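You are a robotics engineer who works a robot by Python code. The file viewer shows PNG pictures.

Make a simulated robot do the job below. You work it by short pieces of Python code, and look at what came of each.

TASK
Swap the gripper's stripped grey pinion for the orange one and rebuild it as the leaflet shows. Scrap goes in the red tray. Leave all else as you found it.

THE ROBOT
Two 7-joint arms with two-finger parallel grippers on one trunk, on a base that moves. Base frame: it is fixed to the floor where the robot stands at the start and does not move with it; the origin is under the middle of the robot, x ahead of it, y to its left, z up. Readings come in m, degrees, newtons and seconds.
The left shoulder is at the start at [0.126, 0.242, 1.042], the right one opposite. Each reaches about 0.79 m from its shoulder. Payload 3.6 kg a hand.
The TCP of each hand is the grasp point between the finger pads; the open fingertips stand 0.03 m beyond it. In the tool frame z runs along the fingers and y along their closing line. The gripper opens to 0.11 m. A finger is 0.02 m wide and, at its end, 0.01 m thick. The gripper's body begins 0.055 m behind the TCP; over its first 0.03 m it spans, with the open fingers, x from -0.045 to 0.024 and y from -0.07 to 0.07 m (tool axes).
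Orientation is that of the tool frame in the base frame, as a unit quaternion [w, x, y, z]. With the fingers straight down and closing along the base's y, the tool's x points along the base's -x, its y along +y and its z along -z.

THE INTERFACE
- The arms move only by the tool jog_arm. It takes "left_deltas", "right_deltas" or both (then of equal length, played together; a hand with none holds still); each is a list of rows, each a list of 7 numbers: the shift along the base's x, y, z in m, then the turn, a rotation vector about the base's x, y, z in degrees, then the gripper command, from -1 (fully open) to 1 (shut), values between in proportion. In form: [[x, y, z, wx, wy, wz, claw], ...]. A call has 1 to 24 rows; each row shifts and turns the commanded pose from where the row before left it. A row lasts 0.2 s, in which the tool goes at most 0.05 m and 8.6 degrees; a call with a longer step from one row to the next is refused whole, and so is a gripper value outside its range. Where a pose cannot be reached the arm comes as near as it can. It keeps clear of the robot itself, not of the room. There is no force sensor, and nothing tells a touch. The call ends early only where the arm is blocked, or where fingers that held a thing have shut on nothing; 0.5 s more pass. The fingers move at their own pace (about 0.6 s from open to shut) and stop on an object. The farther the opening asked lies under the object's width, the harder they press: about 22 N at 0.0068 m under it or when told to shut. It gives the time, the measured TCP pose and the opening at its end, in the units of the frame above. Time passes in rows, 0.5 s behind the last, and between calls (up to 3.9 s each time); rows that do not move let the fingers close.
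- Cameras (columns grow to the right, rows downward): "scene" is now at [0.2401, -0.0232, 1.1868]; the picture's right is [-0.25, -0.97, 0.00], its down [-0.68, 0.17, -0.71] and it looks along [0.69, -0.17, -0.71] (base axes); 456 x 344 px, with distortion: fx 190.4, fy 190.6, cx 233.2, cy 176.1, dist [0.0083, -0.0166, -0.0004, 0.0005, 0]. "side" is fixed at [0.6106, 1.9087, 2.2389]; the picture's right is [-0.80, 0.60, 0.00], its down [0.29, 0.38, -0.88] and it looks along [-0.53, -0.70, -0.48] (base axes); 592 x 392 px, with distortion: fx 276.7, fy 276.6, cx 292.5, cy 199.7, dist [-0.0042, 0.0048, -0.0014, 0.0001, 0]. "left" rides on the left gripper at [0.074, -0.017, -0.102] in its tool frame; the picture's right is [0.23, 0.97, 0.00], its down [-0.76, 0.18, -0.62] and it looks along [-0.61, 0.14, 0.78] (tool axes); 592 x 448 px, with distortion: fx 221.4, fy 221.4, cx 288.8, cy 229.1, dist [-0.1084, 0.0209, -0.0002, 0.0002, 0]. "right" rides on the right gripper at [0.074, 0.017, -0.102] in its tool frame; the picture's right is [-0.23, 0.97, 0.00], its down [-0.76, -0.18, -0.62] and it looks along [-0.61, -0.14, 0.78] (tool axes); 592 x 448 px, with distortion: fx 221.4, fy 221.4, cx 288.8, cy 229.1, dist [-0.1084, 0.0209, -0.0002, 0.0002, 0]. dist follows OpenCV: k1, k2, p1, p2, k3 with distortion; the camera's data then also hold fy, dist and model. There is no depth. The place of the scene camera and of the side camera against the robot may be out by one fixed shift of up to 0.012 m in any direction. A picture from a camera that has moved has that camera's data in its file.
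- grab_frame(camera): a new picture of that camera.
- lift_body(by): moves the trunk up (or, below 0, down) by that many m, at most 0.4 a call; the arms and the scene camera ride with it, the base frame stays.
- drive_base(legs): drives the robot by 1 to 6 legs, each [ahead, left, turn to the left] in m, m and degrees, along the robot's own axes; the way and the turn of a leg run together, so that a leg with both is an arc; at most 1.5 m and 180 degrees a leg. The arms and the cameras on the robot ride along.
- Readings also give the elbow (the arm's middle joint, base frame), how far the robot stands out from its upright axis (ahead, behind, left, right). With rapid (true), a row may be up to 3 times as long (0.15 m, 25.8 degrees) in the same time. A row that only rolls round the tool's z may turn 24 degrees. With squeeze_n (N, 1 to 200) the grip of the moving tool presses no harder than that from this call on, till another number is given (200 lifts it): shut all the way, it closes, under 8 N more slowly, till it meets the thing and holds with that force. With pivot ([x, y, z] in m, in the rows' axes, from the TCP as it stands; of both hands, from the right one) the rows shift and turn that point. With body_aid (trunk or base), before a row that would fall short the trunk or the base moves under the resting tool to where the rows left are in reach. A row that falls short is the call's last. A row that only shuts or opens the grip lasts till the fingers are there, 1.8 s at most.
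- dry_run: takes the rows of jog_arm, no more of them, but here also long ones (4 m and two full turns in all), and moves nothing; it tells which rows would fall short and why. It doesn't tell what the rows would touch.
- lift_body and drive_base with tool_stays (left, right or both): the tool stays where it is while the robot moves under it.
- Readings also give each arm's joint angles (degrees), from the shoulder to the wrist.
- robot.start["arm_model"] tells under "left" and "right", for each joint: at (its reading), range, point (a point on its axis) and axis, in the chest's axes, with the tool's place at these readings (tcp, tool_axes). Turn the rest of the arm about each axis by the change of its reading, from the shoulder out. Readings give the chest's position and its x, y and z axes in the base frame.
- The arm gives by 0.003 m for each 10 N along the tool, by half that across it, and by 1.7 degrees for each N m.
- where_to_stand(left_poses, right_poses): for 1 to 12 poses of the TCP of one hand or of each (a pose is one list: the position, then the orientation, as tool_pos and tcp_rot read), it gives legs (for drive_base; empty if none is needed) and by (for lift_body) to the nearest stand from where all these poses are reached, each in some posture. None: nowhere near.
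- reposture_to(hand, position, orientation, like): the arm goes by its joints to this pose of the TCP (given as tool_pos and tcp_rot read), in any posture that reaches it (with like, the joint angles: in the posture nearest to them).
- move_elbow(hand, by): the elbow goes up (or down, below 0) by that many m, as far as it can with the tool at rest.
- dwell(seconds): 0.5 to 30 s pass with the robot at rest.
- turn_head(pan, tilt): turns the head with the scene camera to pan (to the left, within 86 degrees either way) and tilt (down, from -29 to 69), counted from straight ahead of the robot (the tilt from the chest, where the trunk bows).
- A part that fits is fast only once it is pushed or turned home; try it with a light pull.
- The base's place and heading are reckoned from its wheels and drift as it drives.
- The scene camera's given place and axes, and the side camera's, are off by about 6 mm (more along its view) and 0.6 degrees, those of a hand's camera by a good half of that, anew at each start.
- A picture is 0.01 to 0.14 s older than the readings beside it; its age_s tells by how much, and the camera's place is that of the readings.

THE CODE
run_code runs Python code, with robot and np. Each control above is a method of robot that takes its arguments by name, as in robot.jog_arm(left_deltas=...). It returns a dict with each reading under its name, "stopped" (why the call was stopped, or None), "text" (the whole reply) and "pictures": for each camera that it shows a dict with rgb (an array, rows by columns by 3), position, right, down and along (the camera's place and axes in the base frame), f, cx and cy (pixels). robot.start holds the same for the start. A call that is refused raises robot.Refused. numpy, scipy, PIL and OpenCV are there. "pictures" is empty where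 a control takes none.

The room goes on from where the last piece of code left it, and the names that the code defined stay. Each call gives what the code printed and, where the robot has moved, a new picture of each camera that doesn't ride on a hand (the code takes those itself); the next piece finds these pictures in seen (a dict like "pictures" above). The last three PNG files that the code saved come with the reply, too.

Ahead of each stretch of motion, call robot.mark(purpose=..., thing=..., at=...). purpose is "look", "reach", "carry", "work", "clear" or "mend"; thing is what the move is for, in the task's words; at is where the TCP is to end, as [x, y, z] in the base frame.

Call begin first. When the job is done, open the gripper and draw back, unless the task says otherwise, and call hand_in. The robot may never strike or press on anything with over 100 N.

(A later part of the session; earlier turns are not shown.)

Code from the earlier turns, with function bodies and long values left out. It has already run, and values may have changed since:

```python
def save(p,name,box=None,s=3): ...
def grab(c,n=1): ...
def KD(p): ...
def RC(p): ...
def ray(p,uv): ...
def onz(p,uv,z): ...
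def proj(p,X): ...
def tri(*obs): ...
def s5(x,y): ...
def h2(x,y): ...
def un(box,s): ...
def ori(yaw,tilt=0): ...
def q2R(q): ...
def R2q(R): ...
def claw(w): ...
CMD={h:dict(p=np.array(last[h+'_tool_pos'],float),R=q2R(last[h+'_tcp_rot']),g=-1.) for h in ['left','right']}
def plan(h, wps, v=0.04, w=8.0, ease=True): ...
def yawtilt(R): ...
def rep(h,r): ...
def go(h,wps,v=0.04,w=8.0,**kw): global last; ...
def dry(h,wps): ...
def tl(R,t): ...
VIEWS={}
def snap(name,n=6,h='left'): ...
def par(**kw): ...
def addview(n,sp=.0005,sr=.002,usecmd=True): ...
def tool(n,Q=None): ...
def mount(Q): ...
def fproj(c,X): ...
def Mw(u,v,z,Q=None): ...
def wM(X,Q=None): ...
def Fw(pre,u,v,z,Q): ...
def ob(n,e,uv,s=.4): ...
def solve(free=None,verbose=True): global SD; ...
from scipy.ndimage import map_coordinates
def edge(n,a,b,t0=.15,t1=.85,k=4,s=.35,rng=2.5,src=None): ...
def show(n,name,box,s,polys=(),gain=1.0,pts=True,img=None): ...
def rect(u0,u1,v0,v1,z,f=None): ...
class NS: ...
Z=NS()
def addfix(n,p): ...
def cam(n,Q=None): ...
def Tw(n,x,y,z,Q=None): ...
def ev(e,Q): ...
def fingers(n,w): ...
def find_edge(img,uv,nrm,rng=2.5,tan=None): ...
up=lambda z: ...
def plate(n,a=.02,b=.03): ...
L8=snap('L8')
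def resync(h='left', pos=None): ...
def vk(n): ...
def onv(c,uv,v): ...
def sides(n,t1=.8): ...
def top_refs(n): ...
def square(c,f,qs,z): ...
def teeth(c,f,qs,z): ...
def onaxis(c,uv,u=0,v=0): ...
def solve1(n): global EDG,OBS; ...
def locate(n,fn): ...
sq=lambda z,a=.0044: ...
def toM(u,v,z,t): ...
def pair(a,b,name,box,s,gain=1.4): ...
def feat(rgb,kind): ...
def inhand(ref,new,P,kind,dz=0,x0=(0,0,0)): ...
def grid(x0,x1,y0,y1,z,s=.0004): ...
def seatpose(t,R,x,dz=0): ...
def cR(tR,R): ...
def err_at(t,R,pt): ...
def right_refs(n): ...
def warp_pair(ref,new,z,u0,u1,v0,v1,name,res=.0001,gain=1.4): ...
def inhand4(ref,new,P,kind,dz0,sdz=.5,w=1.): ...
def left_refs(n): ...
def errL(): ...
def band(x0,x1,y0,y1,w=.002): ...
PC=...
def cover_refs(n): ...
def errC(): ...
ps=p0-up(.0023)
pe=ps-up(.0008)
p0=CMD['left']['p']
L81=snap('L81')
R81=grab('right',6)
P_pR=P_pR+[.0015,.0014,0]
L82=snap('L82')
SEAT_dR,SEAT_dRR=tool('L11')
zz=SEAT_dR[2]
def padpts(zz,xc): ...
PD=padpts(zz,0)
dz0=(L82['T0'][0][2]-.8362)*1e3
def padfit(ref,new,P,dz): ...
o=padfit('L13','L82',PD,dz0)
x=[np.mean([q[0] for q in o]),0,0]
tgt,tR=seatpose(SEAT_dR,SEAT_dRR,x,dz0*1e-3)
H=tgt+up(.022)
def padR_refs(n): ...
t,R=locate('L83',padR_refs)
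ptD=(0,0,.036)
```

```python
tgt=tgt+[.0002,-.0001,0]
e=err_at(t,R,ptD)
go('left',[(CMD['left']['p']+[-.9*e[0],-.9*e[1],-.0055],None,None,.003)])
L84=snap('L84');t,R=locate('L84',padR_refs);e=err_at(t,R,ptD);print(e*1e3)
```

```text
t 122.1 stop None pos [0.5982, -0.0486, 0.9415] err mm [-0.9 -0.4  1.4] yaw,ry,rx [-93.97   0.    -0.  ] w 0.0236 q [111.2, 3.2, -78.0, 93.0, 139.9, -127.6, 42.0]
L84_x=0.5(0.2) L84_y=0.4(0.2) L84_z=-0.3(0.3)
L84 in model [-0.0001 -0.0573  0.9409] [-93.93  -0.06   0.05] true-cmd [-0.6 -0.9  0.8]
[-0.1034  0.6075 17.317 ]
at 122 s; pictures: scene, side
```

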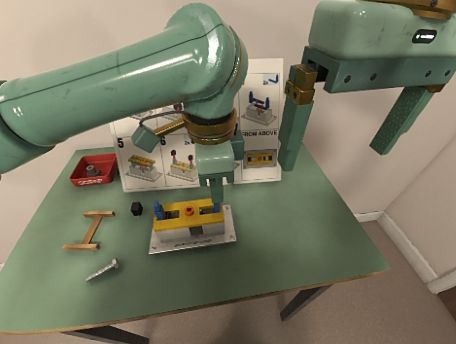

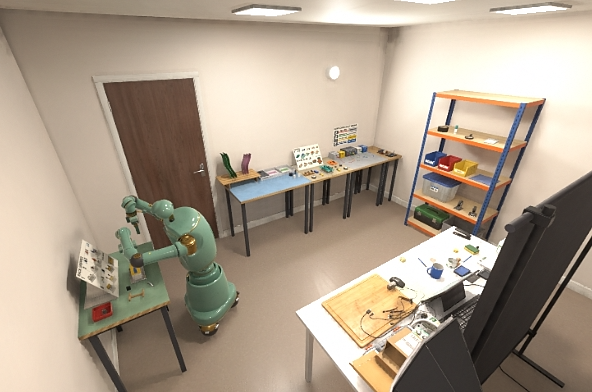

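```python
robot.mark(purpose='work',thing='right finger pad',at=tgt.tolist())
p0=CMD['left']['p']+[.0001,-.0005,-.0007]
go('left',[(p0,),(p0-up(.005),None,None,.0025)])
L85=snap('L85');t,R=locate('L85',padR_refs);e=err_at(t,R,ptD);print(e*1e3,padfit('L84','L85',padpts(zz,.0018),0))
if e[2]<.0135:
    go('left',[(CMD['left']['p']+[-.7*e[0],-.7*e[1],-(e[2]-.003)],None,None,.0035)])
    L86=snap('L86');t,R=locate('L86',padR_refs);e=err_at(t,R,ptD);print(e*1e3,padfit('L84','L86',padpts(zz,.0018),0))
    pair('L84','L86','a.png',(240,130,340,250),7)
else: pair('L84','L85','a.png',(240,130,340,250),7)
```

```text
t 122.9 stop None pos [0.5994, -0.0503, 0.939] err mm [ 0.2 -1.6  4.6] yaw,ry,rx [-93.97  -0.16  -0.17] w 0.0236 q [110.7, 3.0, -78.1, 92.6, 139.3, -127.4, 41.6]
L85_x=0.5(0.2) L85_y=0.0(0.2) L85_z=0.1(0.3)
L85 in model [ 0.0009 -0.0583  0.9386] [-93.91  -0.17  -0.08] true-cmd [ 0.1 -1.5  4.3]
[ 0.8102 -0.591  15.0752] [(np.float64(-0.0), np.float64(1.0)), (np.float64(-0.05), np.float64(0.982))]
at 123 s; pictures: scene, side, a.png
```

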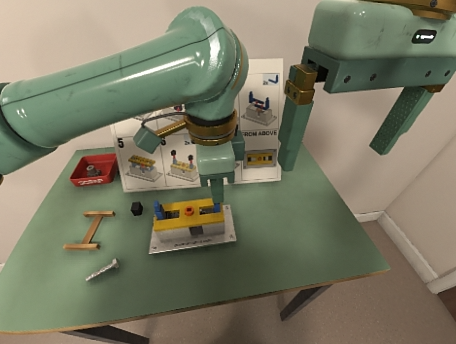

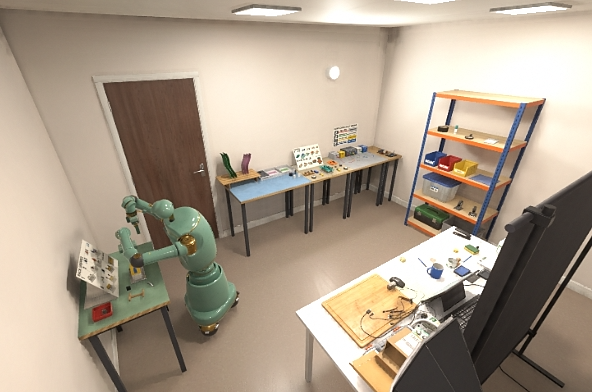

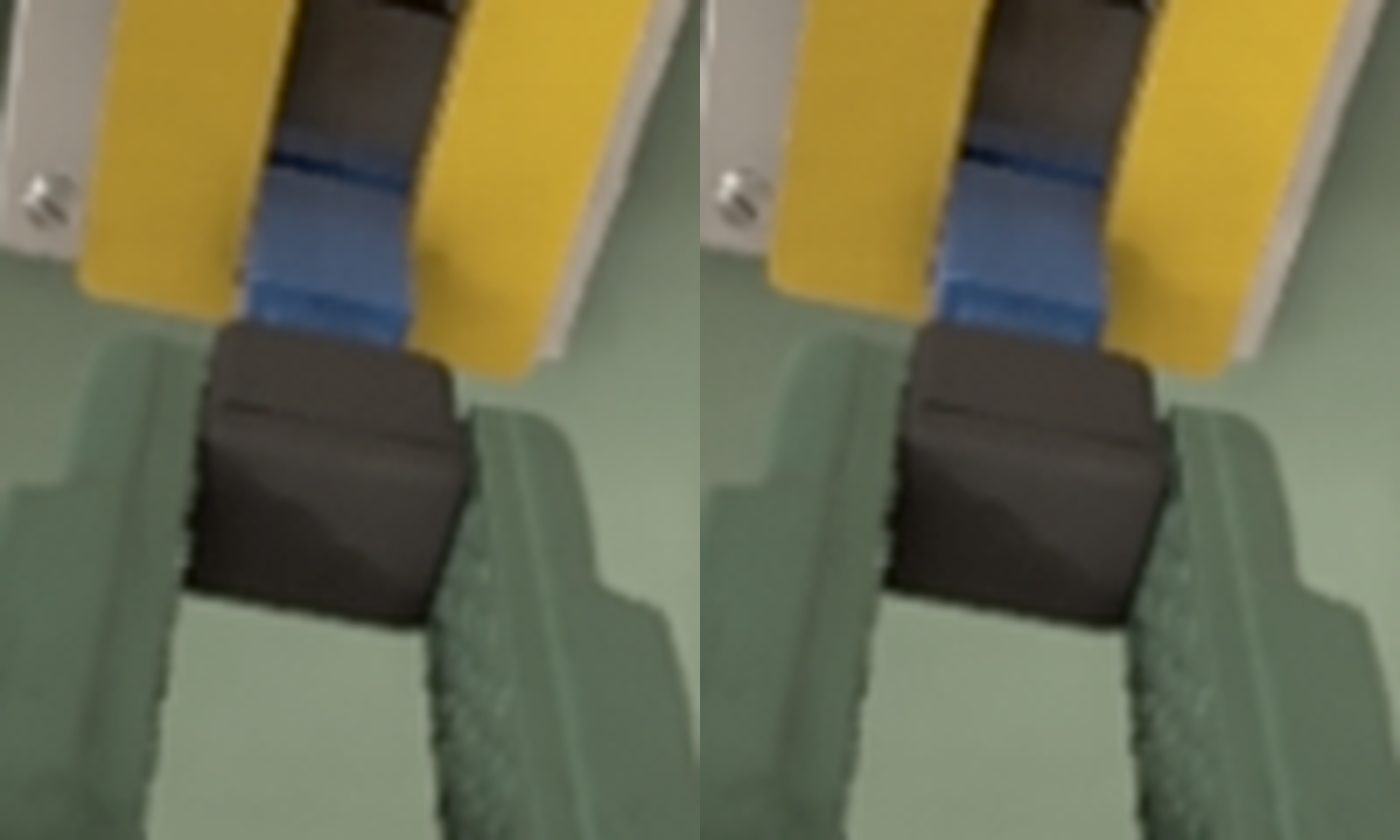

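```python
robot.mark(purpose='mend',thing='right finger pad',at=(tgt+up(.015)).tolist())
go('left',[(CMD['left']['p']+[-.0008,.0007,.0028],)])
L86=snap('L86');t,R=locate('L86',padR_refs);e=err_at(t,R,ptD);print(e*1e3)
warp_pair('L84','L86',Z.kz,-.025,.025,-.085,-.025,'a.png',res=.0001,gain=1.3)
```

```text
t 123.4 stop None pos [0.5993, -0.049, 0.9368] err mm [ 0.9 -1.  -0.4] yaw,ry,rx [-93.89  -0.08  -0.08] w 0.0236 q [110.7, 3.3, -78.2, 93.2, 139.2, -127.2, 41.8]
L86_x=0.1(0.2) L86_y=0.8(0.2) L86_z=0.0(0.3)
L86 in model [ 0.0002 -0.0568  0.9374] [-93.87  -0.13  -0.03] true-cmd [ 0.4 -0.7  0.2]
[ 0.2507  0.9738 13.8167]
at 123 s; pictures: scene, side, a.png
```

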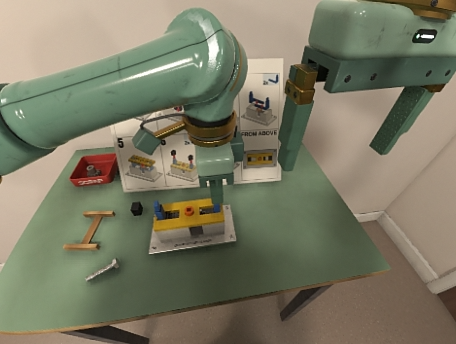

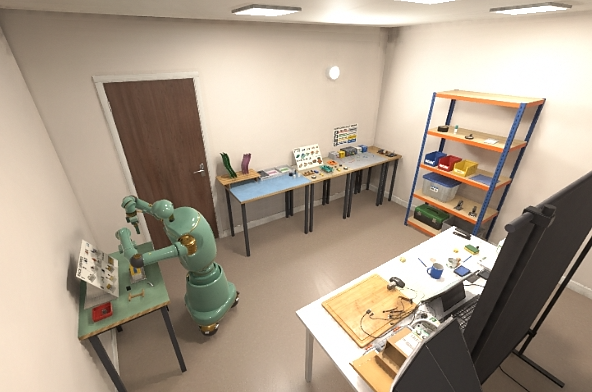

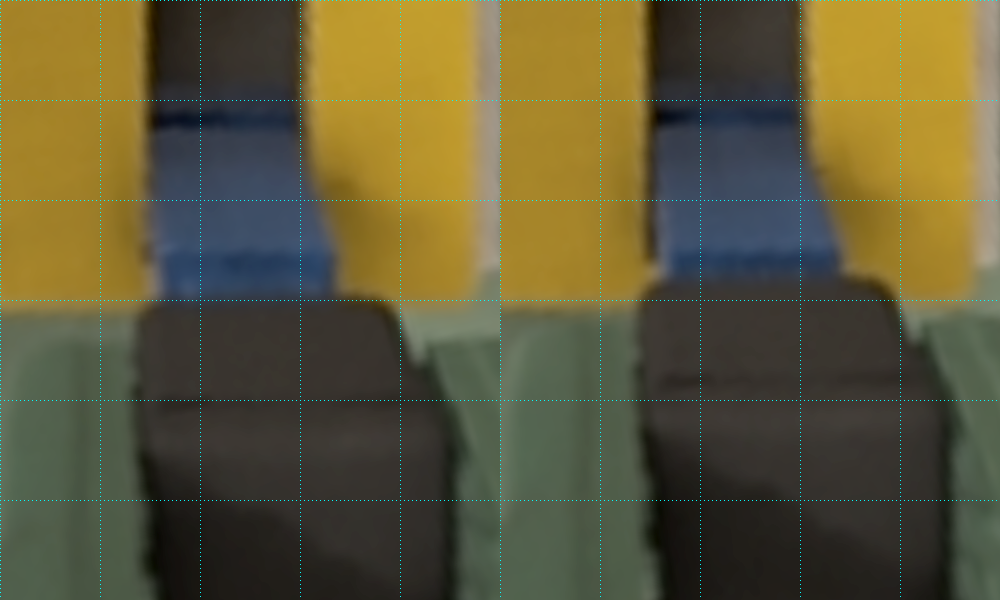

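```python
robot.mark(purpose='work',thing='right finger pad',at=tgt.tolist())
go('left',[(CMD['left']['p']+[-.0002,-.0005,-.005],None,None,.0026)])
L87=snap('L87');t,R=locate('L87',padR_refs);e=err_at(t,R,ptD);print(e*1e3,padfit('L84','L87',padpts(zz,.0018),0))
if e[2]<.012:
    go('left',[(CMD['left']['p']+[-.6*e[0],-.6*(e[1]-.0003),-(e[2]-.002)],None,None,.003)])
    L88=snap('L88');t,R=locate('L88',padR_refs);e=err_at(t,R,ptD);print(e*1e3,padfit('L84','L88',padpts(zz,.0018),0))
    warp_pair('L11','L88',Z.kz,-.025,.025,-.09,-.025,'a.png',res=.0001,gain=1.3)
```

```text
t 124.1 stop None pos [0.5978, -0.0485, 0.9326] err mm [-0.4 -0.   0.4] yaw,ry,rx [-93.97  -0.08  -0.08] w 0.0236 q [110.4, 3.3, -78.3, 93.5, 138.8, -127.0, 41.8]
L87_x=0.8(0.2) L87_y=0.1(0.1) L87_z=0.6(0.3)
L87 in model [-0.0001 -0.0567  0.9341] [-93.92  -0.14  -0.05] true-cmd [ 0.3 -0.1  1.9]
[-0.056   1.0706 10.5034] [(np.float64(-0.0), np.float64(1.0)), (np.float64(0.5), np.float64(0.894))]
t 125.0 stop None pos [0.5981, -0.0484, 0.9241] err mm [-0.2  0.6  0.4] yaw,ry,rx [-93.89  -0.08  -0.08] w 0.0236 q [109.1, 3.5, -78.6, 94.0, 137.3, -126.5, 41.6]
L88_x=0.1(0.2) L88_y=0.4(0.1) L88_z=0.1(0.3)
L88 in model [-0.0003 -0.0565  0.9252] [-93.9   -0.11   0.03] true-cmd [0.  0.6 1.5]
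[-0.275   1.3272  1.5867] [(np.float64(-0.0), np.float64(1.0)), (np.float64(0.45), np.float64(0.898))]
at 125 s; pictures: scene, side, a.png
```

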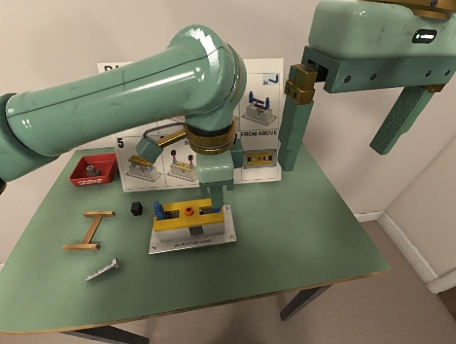

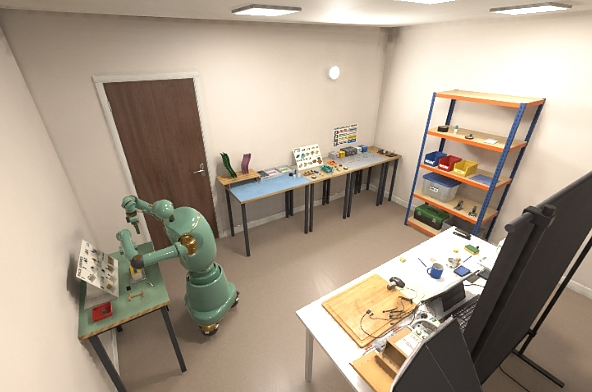

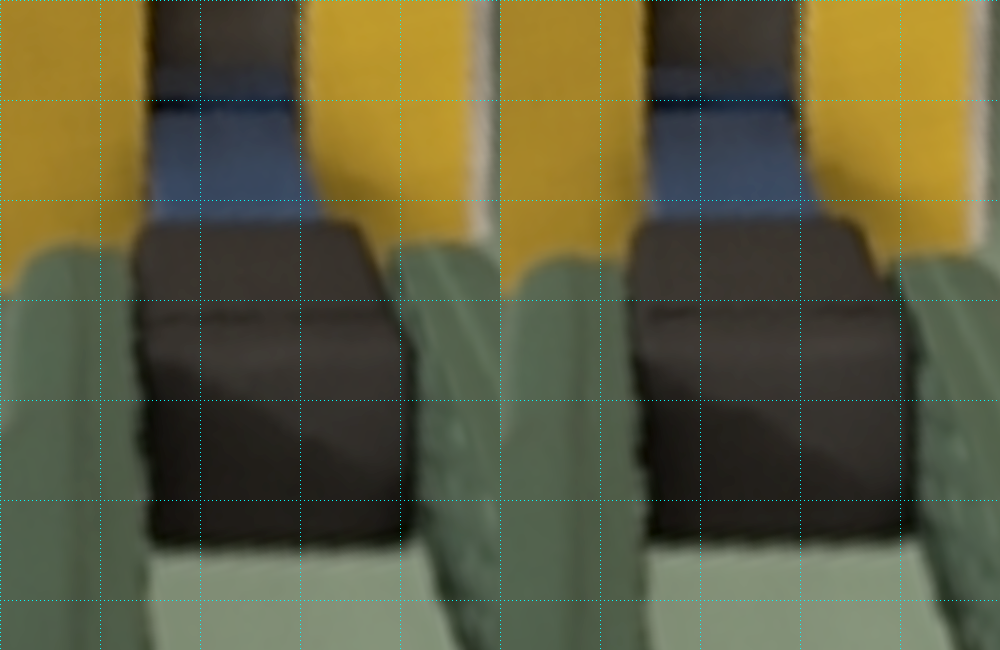

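```python
p0=CMD['left']['p']+[.0002,-.0009,-.0005];ps=p0-up(.0011)
go('left',[(p0,),(ps-up(.006),None,None,.0024)])
L89=snap('L89');t,R=locate('L89',padR_refs);e=err_at(t,R,ptD);print(e*1e3,padfit('L88','L89',padpts(zz,.0018),0))
robot.mark(purpose='work',thing='right finger pad',at=(tgt+up(.005)).tolist())
pe=ps-up(.0006)
go('left',[(pe,)])
go('left',[(pe,),(pe,)],squeeze_n=1.2)
go('left',[(pe+up(.0065),None,None,.0017)])
L90=snap('L90');t,R=locate('L90',padR_refs);print(err_at(t,R,ptD)*1e3)
warp_pair('L11','L89',Z.kz,-.025,.025,-.09,-.025,'a.png',res=.0001,gain=1.3);warp_pair('L11','L90',Z.dz,-.025,.025,-.08,-.015,'b.png',res=.0001,gain=1.3);pair('L89','L90','c.png',(240,130,340,250),6)
```

```text
t 126.0 stop None pos [0.5973, -0.0505, 0.9233] err mm [-1.2 -0.6  7.2] yaw,ry,rx [-94.13  -0.09   0.24] w 0.0236 q [109.0, 2.9, -78.9, 93.2, 137.0, -126.5, 41.2]
no edge L89 M(-su,-s0,cz) M(-su,-.04,cz)
L89_x=1.3(0.2) L89_y=-0.1(0.1) L89_z=0.1(0.3)
L89 in model [ 0.0002 -0.0583  0.924 ] [-94.06  -0.18   0.24] true-cmd [ 0.2 -0.3  8. ]
[ 0.1396 -0.3443  0.4565] [(np.float64(-0.0), np.float64(1.0)), (np.float64(-0.0), np.float64(0.997))]
t 126.5 stop None pos [0.5973, -0.0506, 0.9234] err mm [-1.2 -0.7  1.9] yaw,ry,rx [-94.13  -0.09   0.24] w 0.0236 q [109.3, 3.0, -79.0, 93.5, 137.2, -126.4, 41.4]
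t 127.2 stop None pos [0.5968, -0.051, 0.9233] err mm [-1.7 -1.1  1.8] yaw,ry,rx [-94.13  -0.25   0.07] w 0.0241 q [109.1, 3.1, -78.8, 93.7, 136.9, -126.2, 41.3]
t 128.3 stop None pos [0.5986, -0.0502, 0.9285] err mm [ 0.1 -0.3  0.5] yaw,ry,rx [-94.13  -0.08  -0.08] w 0.0241 q [109.8, 3.2, -78.7, 93.6, 137.6, -126.2, 41.2]
L90_x=0.2(0.2) L90_y=-0.1(0.1) L90_z=0.3(0.3)
L90 in model [-0.     -0.0586  0.9284] [-94.03  -0.11  -0.07] true-cmd [-0.  -0.6  0.4]
[-0.1164 -0.8042  4.8205]
at 128 s; pictures: scene, side, a.png, b.png, c.png
```

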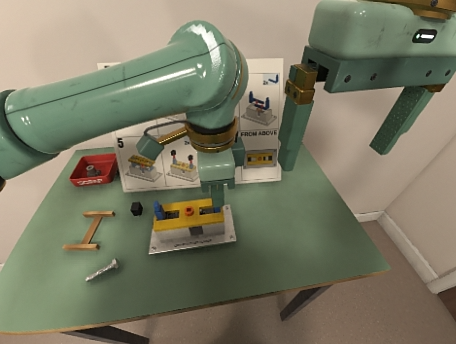

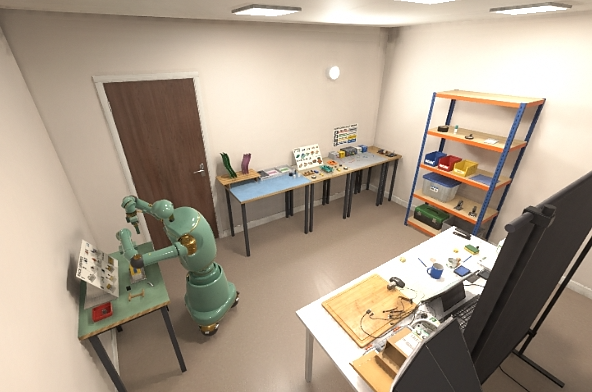

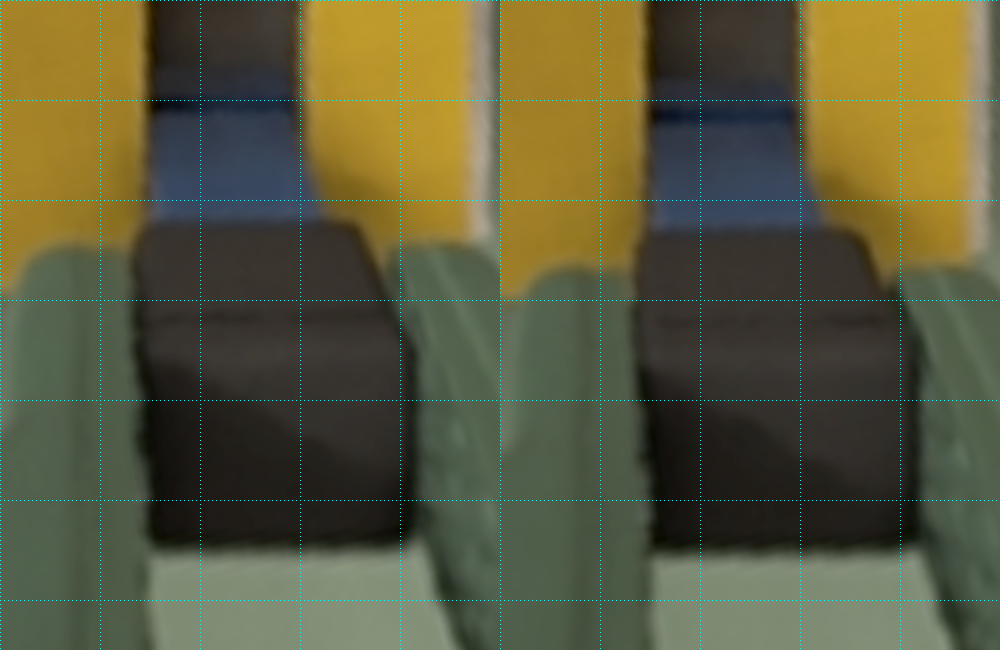

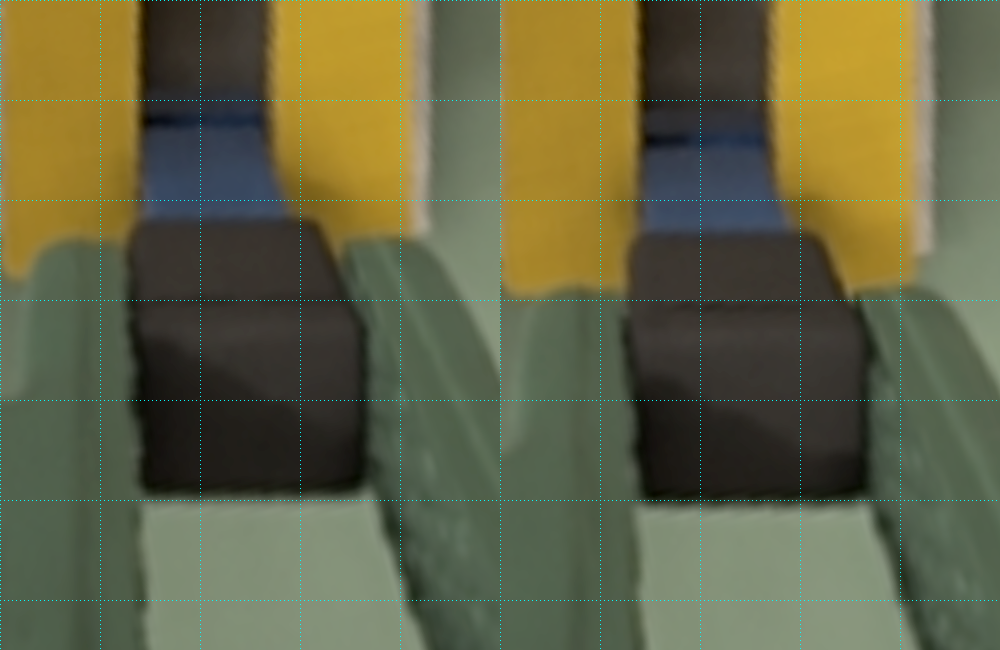

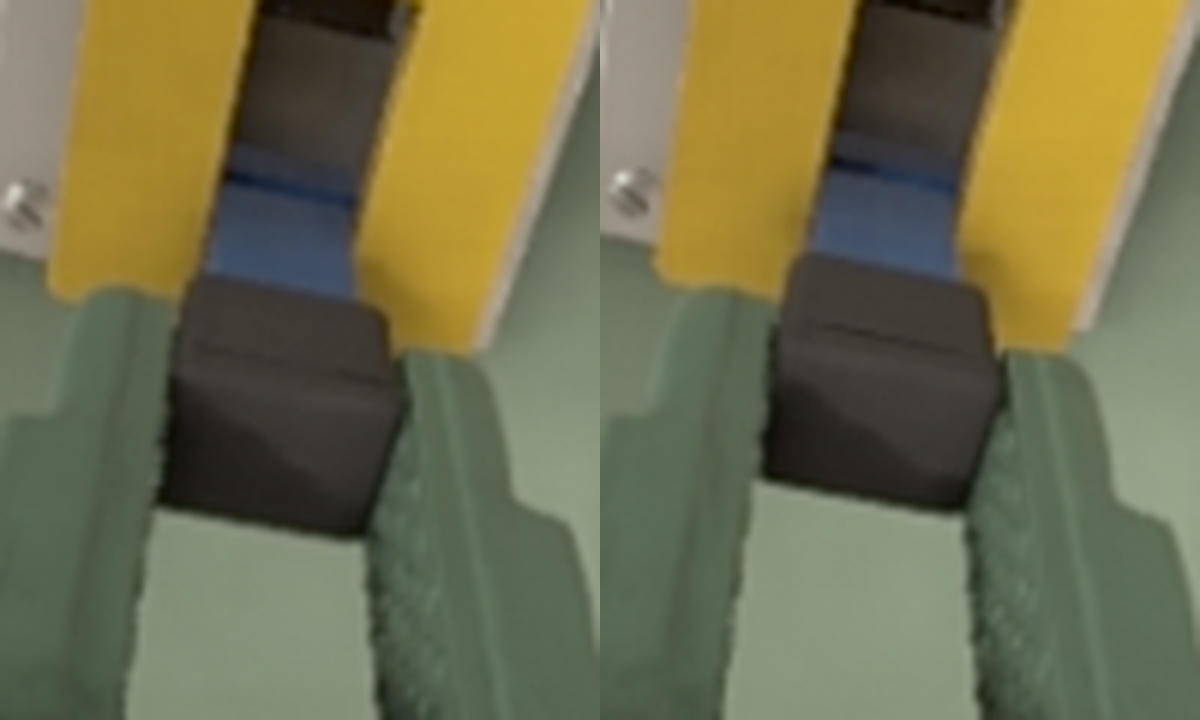

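```python
p0=CMD['left']['p'];P_pL=np.array([.6790,.1345,.8348])
robot.mark(purpose='clear',thing='right finger pad',at=(p0+up(.03)).tolist())
go('left',[(p0,None,.036)],squeeze_n=200)
L91=snap('L91');t,R=locate('L91',padR_refs)
warp_pair('L10','L91',Z.dz,-.025,.025,-.08,.02,'b.png',res=.0001,gain=1.3)
robot.mark(purpose='reach',thing='left finger pad',at=P_pL.tolist())
go('left',[(p0+up(.026),),((.63,.02,.955),),((.668,.11,.925),),(P_pL+up(.042),),(P_pL+up(.008),None,None,.017),(P_pL,None,None,.004)],v=.042)
L92=snap('L92');addview('L92',usecmd=False);print(L92['T0'][0])
pair('L8','L92','a.png',(240,150,340,250),7)
```

```text
t 129.0 stop None pos [0.5982, -0.0499, 0.9292] err mm [-0.3 -0.   1.2] yaw,ry,rx [-94.13  -0.08  -0.08] w 0.0362 q [109.9, 3.2, -78.7, 93.4, 137.9, -126.3, 41.2]
L91_x=0.2(0.2) L91_y=-0.2(0.1) L91_z=0.3(0.3)
L91 in model [ 0.0001 -0.0586  0.9296] [-94.02  -0.07  -0.09] true-cmd [ 0.1 -0.6  1.6]
t 131.9 stop None pos [0.6781, 0.1327, 0.8368] err mm [-0.9 -1.8  2. ] yaw,ry,rx [-94.13  -0.08  -0.08] w 0.0362 q [88.9, 29.9, -68.2, 99.8, 123.9, -131.5, 18.7]
[0.678  0.1335 0.8369]
at 132 s; pictures: scene, side, b.png, a.png
```

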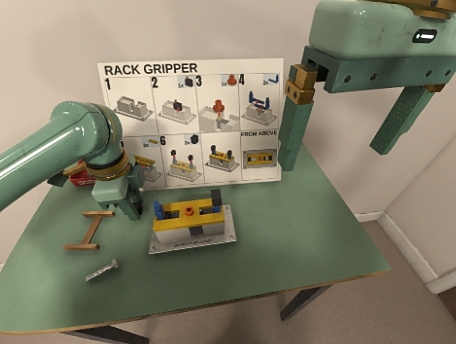

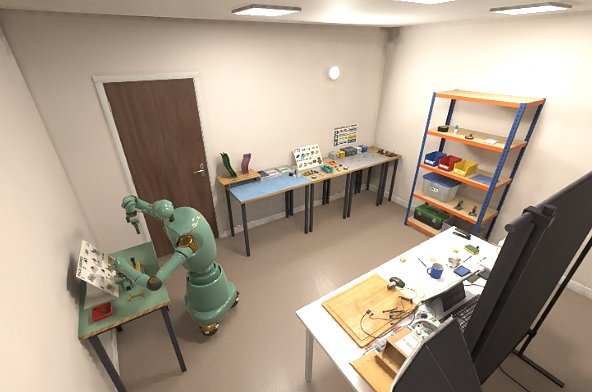

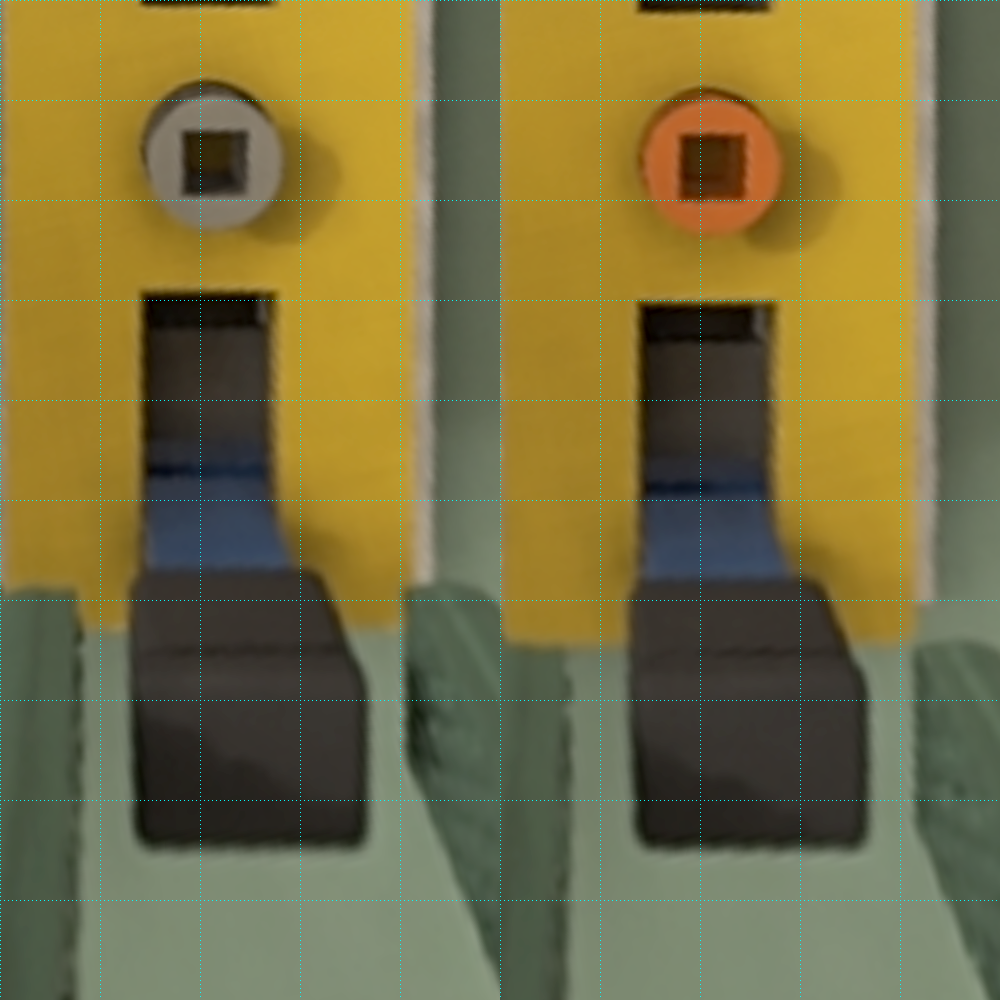

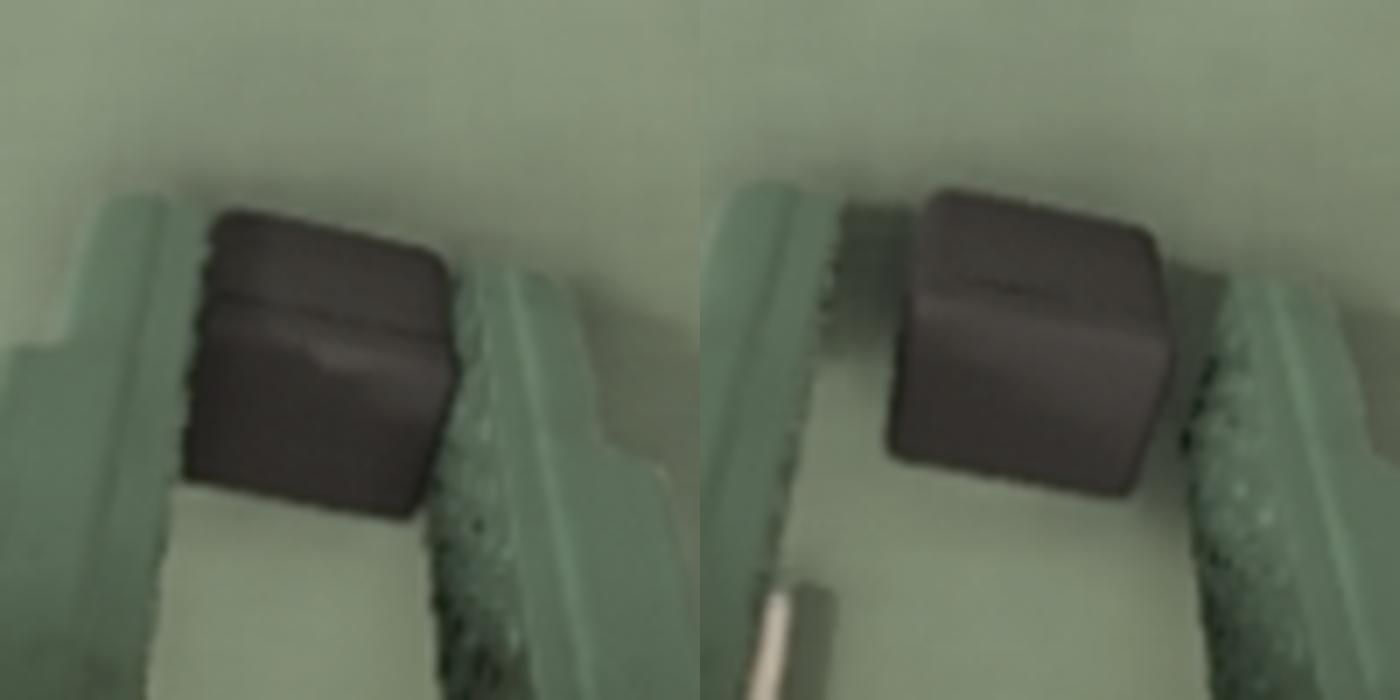

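```python
P_pL=P_pL+[.0003,.0003,-.0005]
go('left',[(P_pL,None,.031),(P_pL,None,0)])
L93=snap('L93');addview('L93',usecmd=False);print(L93['T0'][0],L8['T0'][0])
def padL_refs(n):
    plate(n);edge(n,'M(-su,s1,cz)','M(su,s1,cz)',.15,.85,4,rng=1.5)
SEAT_dL,SEAT_dLR=locate('L5',padL_refs);locate('L6',padL_refs);zz=SEAT_dL[2]
PD=padpts(zz,-.0016);dz0=(L93['T0'][0][2]-.8362)*1e3
o=padfit('L8','L93',PD,dz0);print(dz0,o)
x=[np.mean([q[0] for q in o]),0,0];xin=-.0016+x[0]*1e-3
tgt,tR=seatpose(SEAT_dL,SEAT_dLR,x,dz0*1e-3);print(wM(tgt),yawtilt(tR))
H=tgt+up(.021)
robot.mark(purpose='carry',thing='left finger pad',at=H.tolist())
go('left',[(P_pL+up(.03),),((.668,.124,.925),),((.635,.09,.96),),(H+[.006,.006,.016],),(H+up(.006),),(H,None,None,.003)],v=.04)
L94=snap('L94');t,R=locate('L94',padL_refs);print(err_at(t,R,ptD)*1e3)
warp_pair('L6','L94',Z.kz,-.025,.025,.025,.085,'a.png',res=.0001/1.4,gain=1.3)
```

```text
t 132.9 stop None pos [0.6785, 0.132, 0.8367] err mm [-0.8 -2.8  2.4] yaw,ry,rx [-94.13   0.    -0.  ] w 0.0235 q [88.9, 29.8, -68.2, 99.3, 123.8, -131.5, 18.3]
[0.6785 0.1329 0.8368] [0.6789 0.1351 0.8359]
L5_x=0.1(0.2) L5_y=0.3(0.2) L5_z=-0.4(0.3)
L5 in model [-0.0001  0.0572  0.9243] [-94.11   0.2   -0.06] true-cmd [-0.4  1.8  1.3]
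L6_x=0.1(0.2) L6_y=-0.0(0.2) L6_z=0.1(0.4)
  out L6 M(su,-s0,cz) [ 0.98 -0.43]
L6 in model [0.001  0.0548 0.9597] [-94.08   0.09  -0.02] true-cmd [ 0.4 -0.7  1.7]
0.5906379666869022 [(np.float64(1.35), np.float64(0.994)), (np.float64(1.45), np.float64(0.984))]
[-0.      0.0558  0.9249] [-94.1117   0.2019  -0.0604]
t 135.0 stop None pos [0.6074, 0.0626, 0.947] err mm [ 0.2 -1.   1.1] yaw,ry,rx [-94.13   0.    -0.  ] w 0.0235 q [111.0, 22.9, -76.6, 107.3, 144.3, -129.3, 37.9]
L94_x=0.0(0.3) L94_y=-0.9(0.3) L94_z=0.1(0.4)
L94 in model [0.0005 0.0539 0.947 ] [-94.06   0.01  -0.08] true-cmd [ 0.4 -2.   1.1]
[ 0.5611 -1.9932 22.1075]
at 135 s; pictures: scene, side, a.png
```

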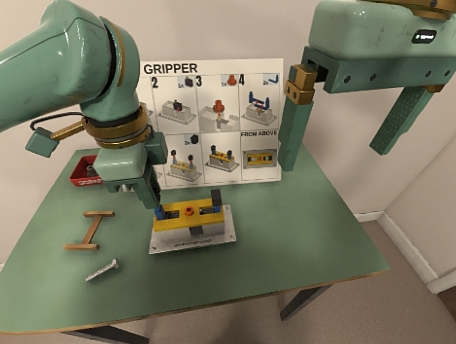

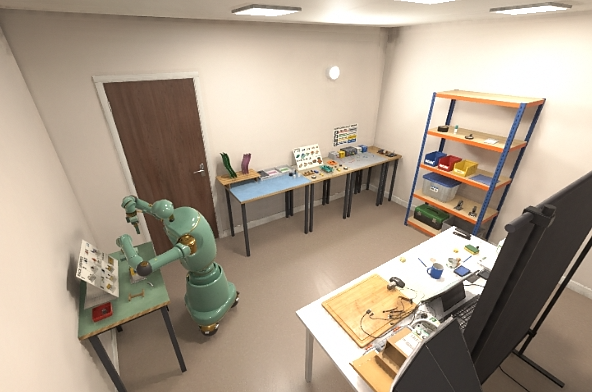

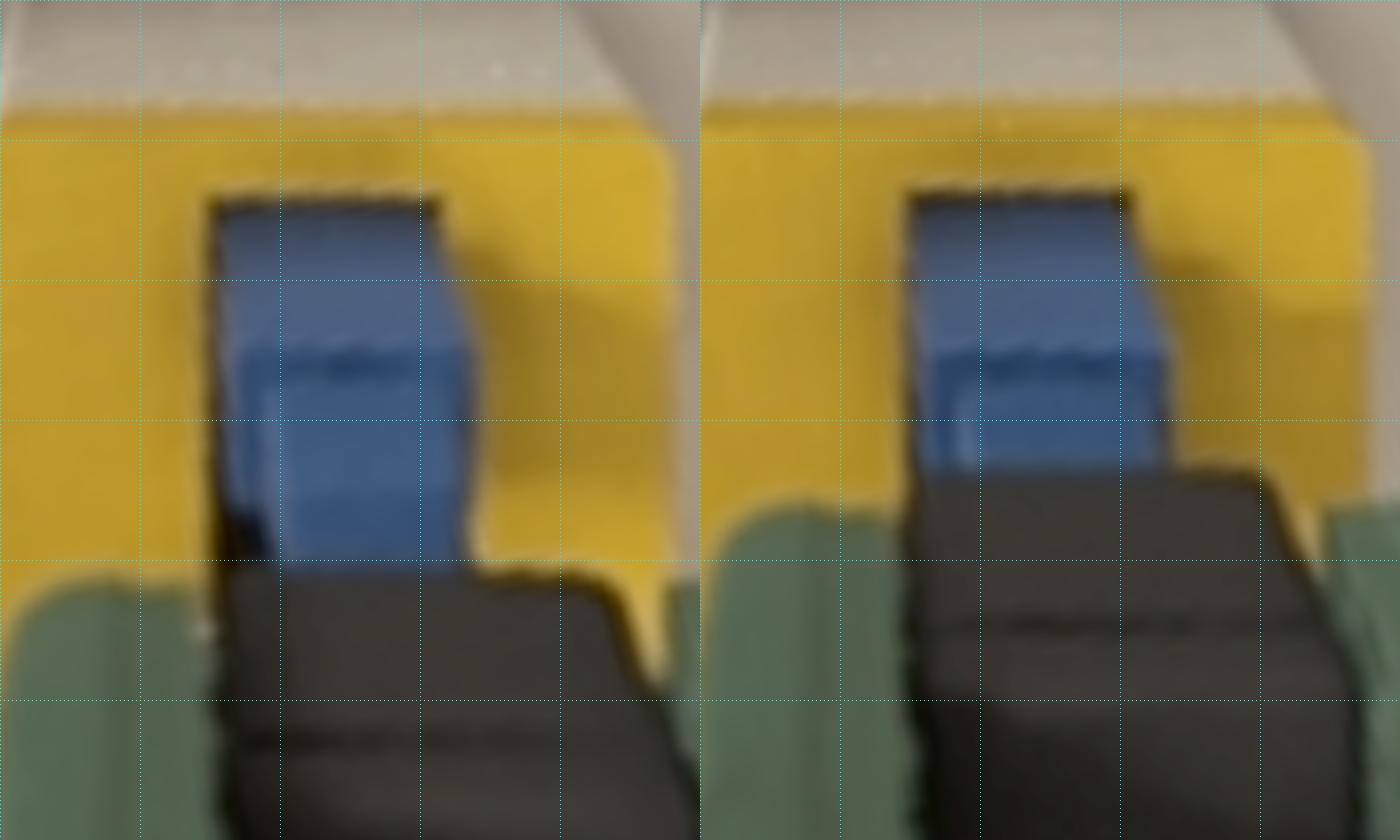

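```python
tgt=tgt+[-.0004,-.0001,0]
e=err_at(t,R,ptD)
go('left',[(CMD['left']['p']+[-.85*e[0],-.8*e[1],-.005],None,None,.003)])
L95=snap('L95');t,R=locate('L95',padL_refs);e=err_at(t,R,ptD);print(e*1e3)
```

```text
t 135.7 stop None pos [0.6065, 0.0639, 0.9418] err mm [ 0.2 -1.2  0.9] yaw,ry,rx [-94.13   0.    -0.  ] w 0.0235 q [110.3, 23.3, -76.7, 107.9, 143.6, -129.0, 37.8]
L95_x=-0.1(0.3) L95_y=-0.8(0.3) L95_z=0.3(0.4)
L95 in model [-0.      0.0558  0.9421] [-94.08   0.01  -0.09] true-cmd [ 0.9 -1.5  1.2]
[ 0.5605  0.0759 17.1741]
at 136 s; pictures: scene, side
```

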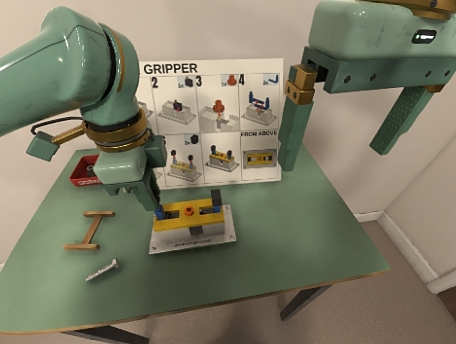

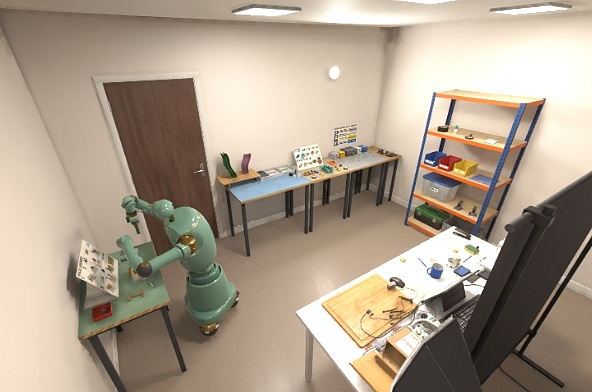

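```python
robot.mark(purpose='work',thing='left finger pad',at=tgt.tolist())
p0=CMD['left']['p']+[-.0004,-.0002,-.0012]
go('left',[(p0,),(p0-up(.004),None,None,.0021)])
L96=snap('L96');t,R=locate('L96',padL_refs);e=err_at(t,R,ptD);print(e*1e3,padfit('L95','L96',padpts(zz,xin),0))
if e[2]<.0138:
    go('left',[(CMD['left']['p']+[-.6*e[0],-.6*e[1],-(e[2]-.002)],None,None,.003)])
    L97=snap('L97');t,R=locate('L97',padL_refs);e=err_at(t,R,ptD);print(e*1e3,padfit('L95','L97',padpts(zz,xin),0))
    pair('L95','L97','a.png',(240,130,340,250),6)
else: pair('L95','L96','a.png',(240,130,340,250),6)
```

```text
t 136.7 stop None pos [0.6063, 0.0647, 0.939] err mm [ 0.4 -0.2  3.3] yaw,ry,rx [-94.13   0.01  -0.16] w 0.0235 q [109.0, 23.3, -75.7, 108.1, 143.3, -130.1, 38.6]
L96_x=0.6(0.3) L96_y=-0.7(0.2) L96_z=0.3(0.4)
L96 in model [-0.0008  0.0561  0.9396] [-94.11  -0.07  -0.17] true-cmd [ 0.5 -1.   3.9]
[-0.1184  0.3401 14.7187] [(np.float64(-0.2), np.float64(0.98)), (np.float64(-0.15), np.float64(0.915))]
at 137 s; pictures: scene, side, a.png
```

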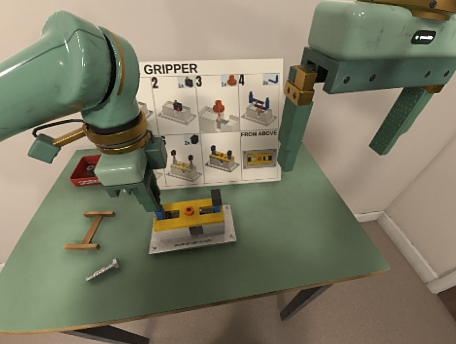

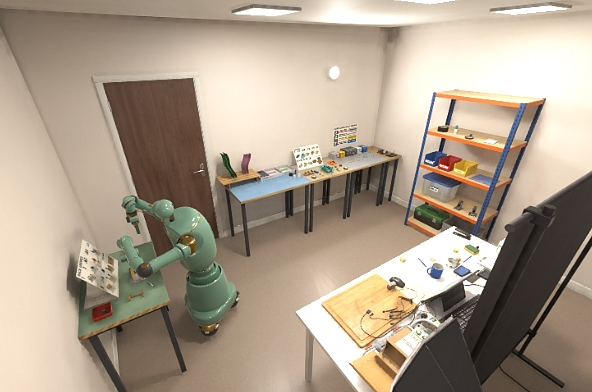

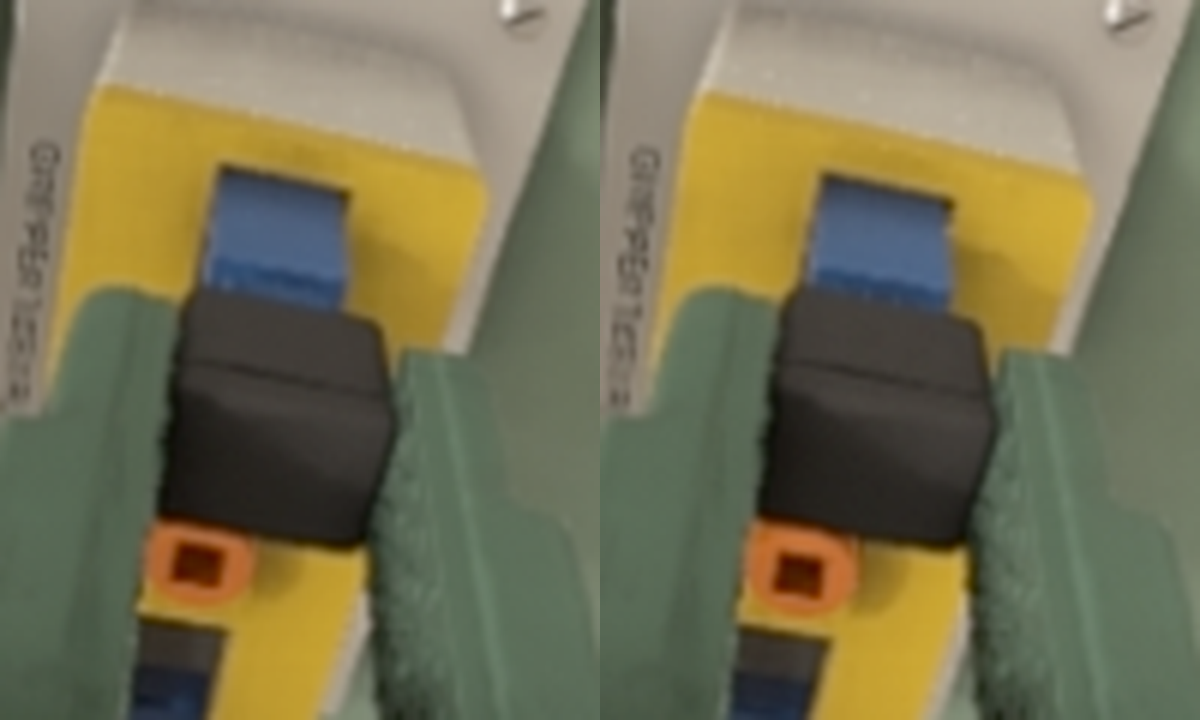

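```python
robot.mark(purpose='mend',thing='left finger pad',at=(tgt+up(.014)).tolist())
go('left',[(CMD['left']['p']+[0,-.0009,.0015],)])
L97=snap('L97');t,R=locate('L97',padL_refs);e=err_at(t,R,ptD);print(e*1e3)
warp_pair('L95','L97',Z.kz,-.025,.025,.025,.085,'a.png',res=.0001,gain=1.3)
```

```text
t 137.4 stop None pos [0.6073, 0.0639, 0.9382] err mm [ 1.4 -0.1  1. ] yaw,ry,rx [-94.13   0.    -0.  ] w 0.0235 q [108.9, 23.1, -75.9, 108.1, 143.1, -130.0, 38.6]
L97_x=0.1(0.3) L97_y=-1.1(0.2) L97_z=-0.0(0.4)
L97 in model [-0.      0.055   0.9379] [-94.08  -0.01  -0.05] true-cmd [ 1.2 -1.2  0.7]
[ 0.4987 -0.6665 13.0302]
at 137 s; pictures: scene, side, a.png
```

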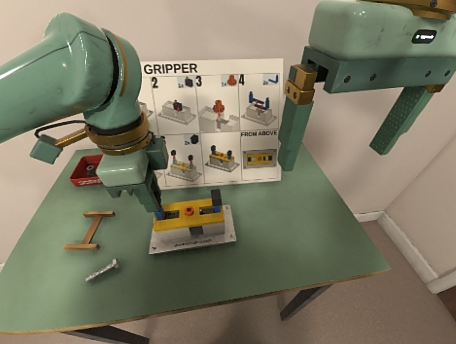

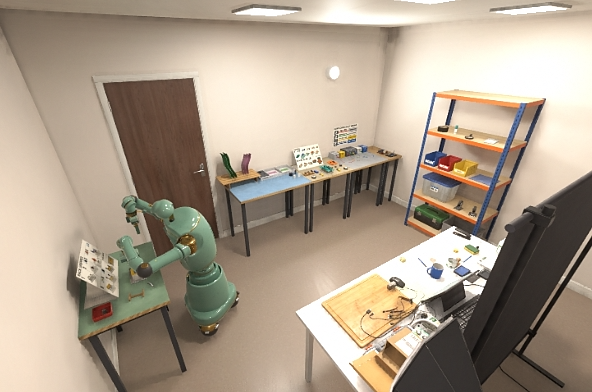

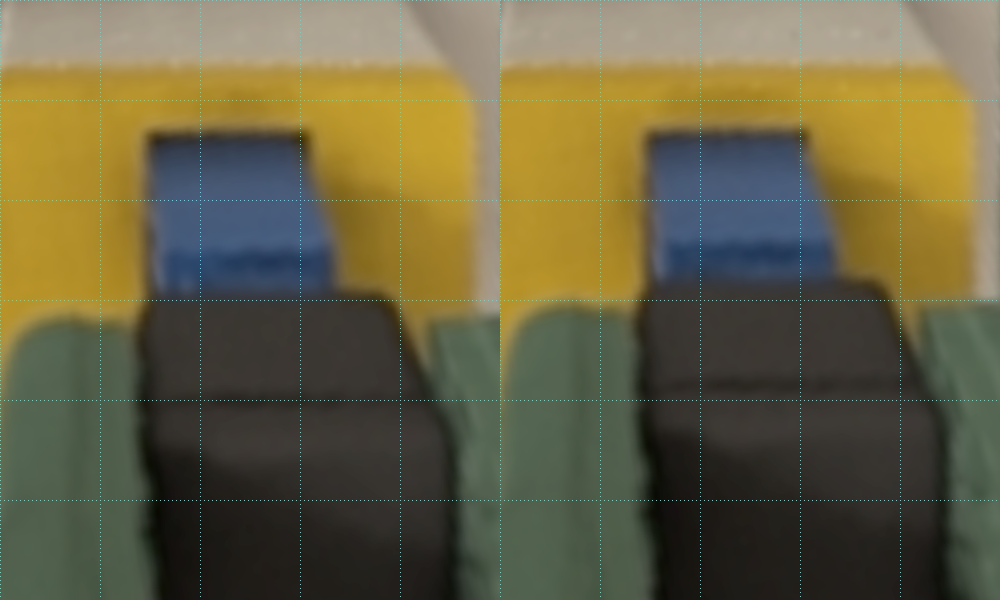

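```python
robot.mark(purpose='work',thing='left finger pad',at=tgt.tolist())
go('left',[(CMD['left']['p']+[-.0001,0,-.011],None,None,.003)])
L98=snap('L98');t,R=locate('L98',padL_refs);e=err_at(t,R,ptD);print(e*1e3,padfit('L95','L98',padpts(zz,xin),0))
if e[2]<.005:
    p0=CMD['left']['p']+[-.6*(e[0]-.0003),-.6*(e[1]+.0005),-.0005];ps=p0-up(e[2]-.0005)
    go('left',[(p0,),(ps-up(.006),None,None,.0024)])
    L99=snap('L99');t,R=locate('L99',padL_refs);e=err_at(t,R,ptD);print(e*1e3,padfit('L98','L99',padpts(zz,xin),0))
    if e[2]<.0012:
        robot.mark(purpose='work',thing='left finger pad',at=(tgt+up(.005)).tolist())
        pe=np.array([ps[0],ps[1],t[2]-.0022])
        go('left',[(pe,)])
        go('left',[(pe,),(pe,)],squeeze_n=1.2)
        go('left',[(pe+up(.0065),None,None,.0017)])
        L100=snap('L100');t,R=locate('L100',padL_refs);print(err_at(t,R,ptD)*1e3)
        warp_pair('L5','L100',Z.dz,-.025,.025,.02,.09,'b.png',res=.0001,gain=1.3);pair('L99','L100','c.png',(240,130,340,250),6)
```

```text
t 138.5 stop None pos [0.6077, 0.0636, 0.9274] err mm [ 1.9 -0.4  1.2] yaw,ry,rx [-94.13   0.    -0.  ] w 0.0235 q [107.3, 23.3, -76.1, 108.8, 141.1, -129.4, 38.3]
L98_x=-0.5(0.3) L98_y=-0.4(0.2) L98_z=0.2(0.4)
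L98 in model [-0.0005  0.0555  0.9267] [-94.06   0.03  -0.01] true-cmd [ 0.8 -0.7  0.5]
[ 0.0218 -0.1493  1.7821] [(np.float64(0.05), np.float64(0.972)), (np.float64(0.2), np.float64(0.722))]
t 139.7 stop None pos [0.6056, 0.0626, 0.9241] err mm [-0.4 -1.2  5.7] yaw,ry,rx [-94.13  -0.24  -0.09] w 0.0235 q [106.9, 23.1, -76.2, 108.7, 140.3, -129.1, 38.2]
L99_x=0.3(0.3) L99_y=-0.8(0.2) L99_z=0.3(0.4)
L99 in model [-0.0009  0.0544  0.924 ] [-94.09  -0.22  -0.06] true-cmd [ 0.2 -1.6  5.6]
[-0.3078 -1.255  -0.862 ] [(np.float64(-0.05), np.float64(0.997)), (np.float64(-0.0), np.float64(0.998))]
t 140.2 stop None pos [0.6057, 0.0626, 0.9241] err mm [-0.3 -1.2  2.3] yaw,ry,rx [-94.13  -0.08  -0.08] w 0.0235 q [107.0, 23.2, -76.3, 109.0, 140.5, -129.0, 38.3]
t 140.7 stop None pos [0.6053, 0.0627, 0.9238] err mm [-0.7 -1.1  2. ] yaw,ry,rx [-94.05  -0.4   -0.1 ] w 0.024 q [107.0, 23.3, -76.3, 109.2, 140.3, -128.9, 38.3]
t 141.8 stop None pos [0.6065, 0.063, 0.9297] err mm [ 0.5 -0.8  1.4] yaw,ry,rx [-94.05  -0.24  -0.09] w 0.024 q [108.0, 23.3, -76.4, 108.9, 141.3, -129.0, 38.4]
L100_x=0.1(0.3) L100_y=-0.6(0.2) L100_z=0.3(0.4)
L100 in model [-0.0013  0.055   0.9292] [-94.04  -0.24  -0.06] true-cmd [-0.2 -0.9  0.9]
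[-0.6638 -0.5656  4.3317]
at 142 s; pictures: scene, side, b.png, c.png
```

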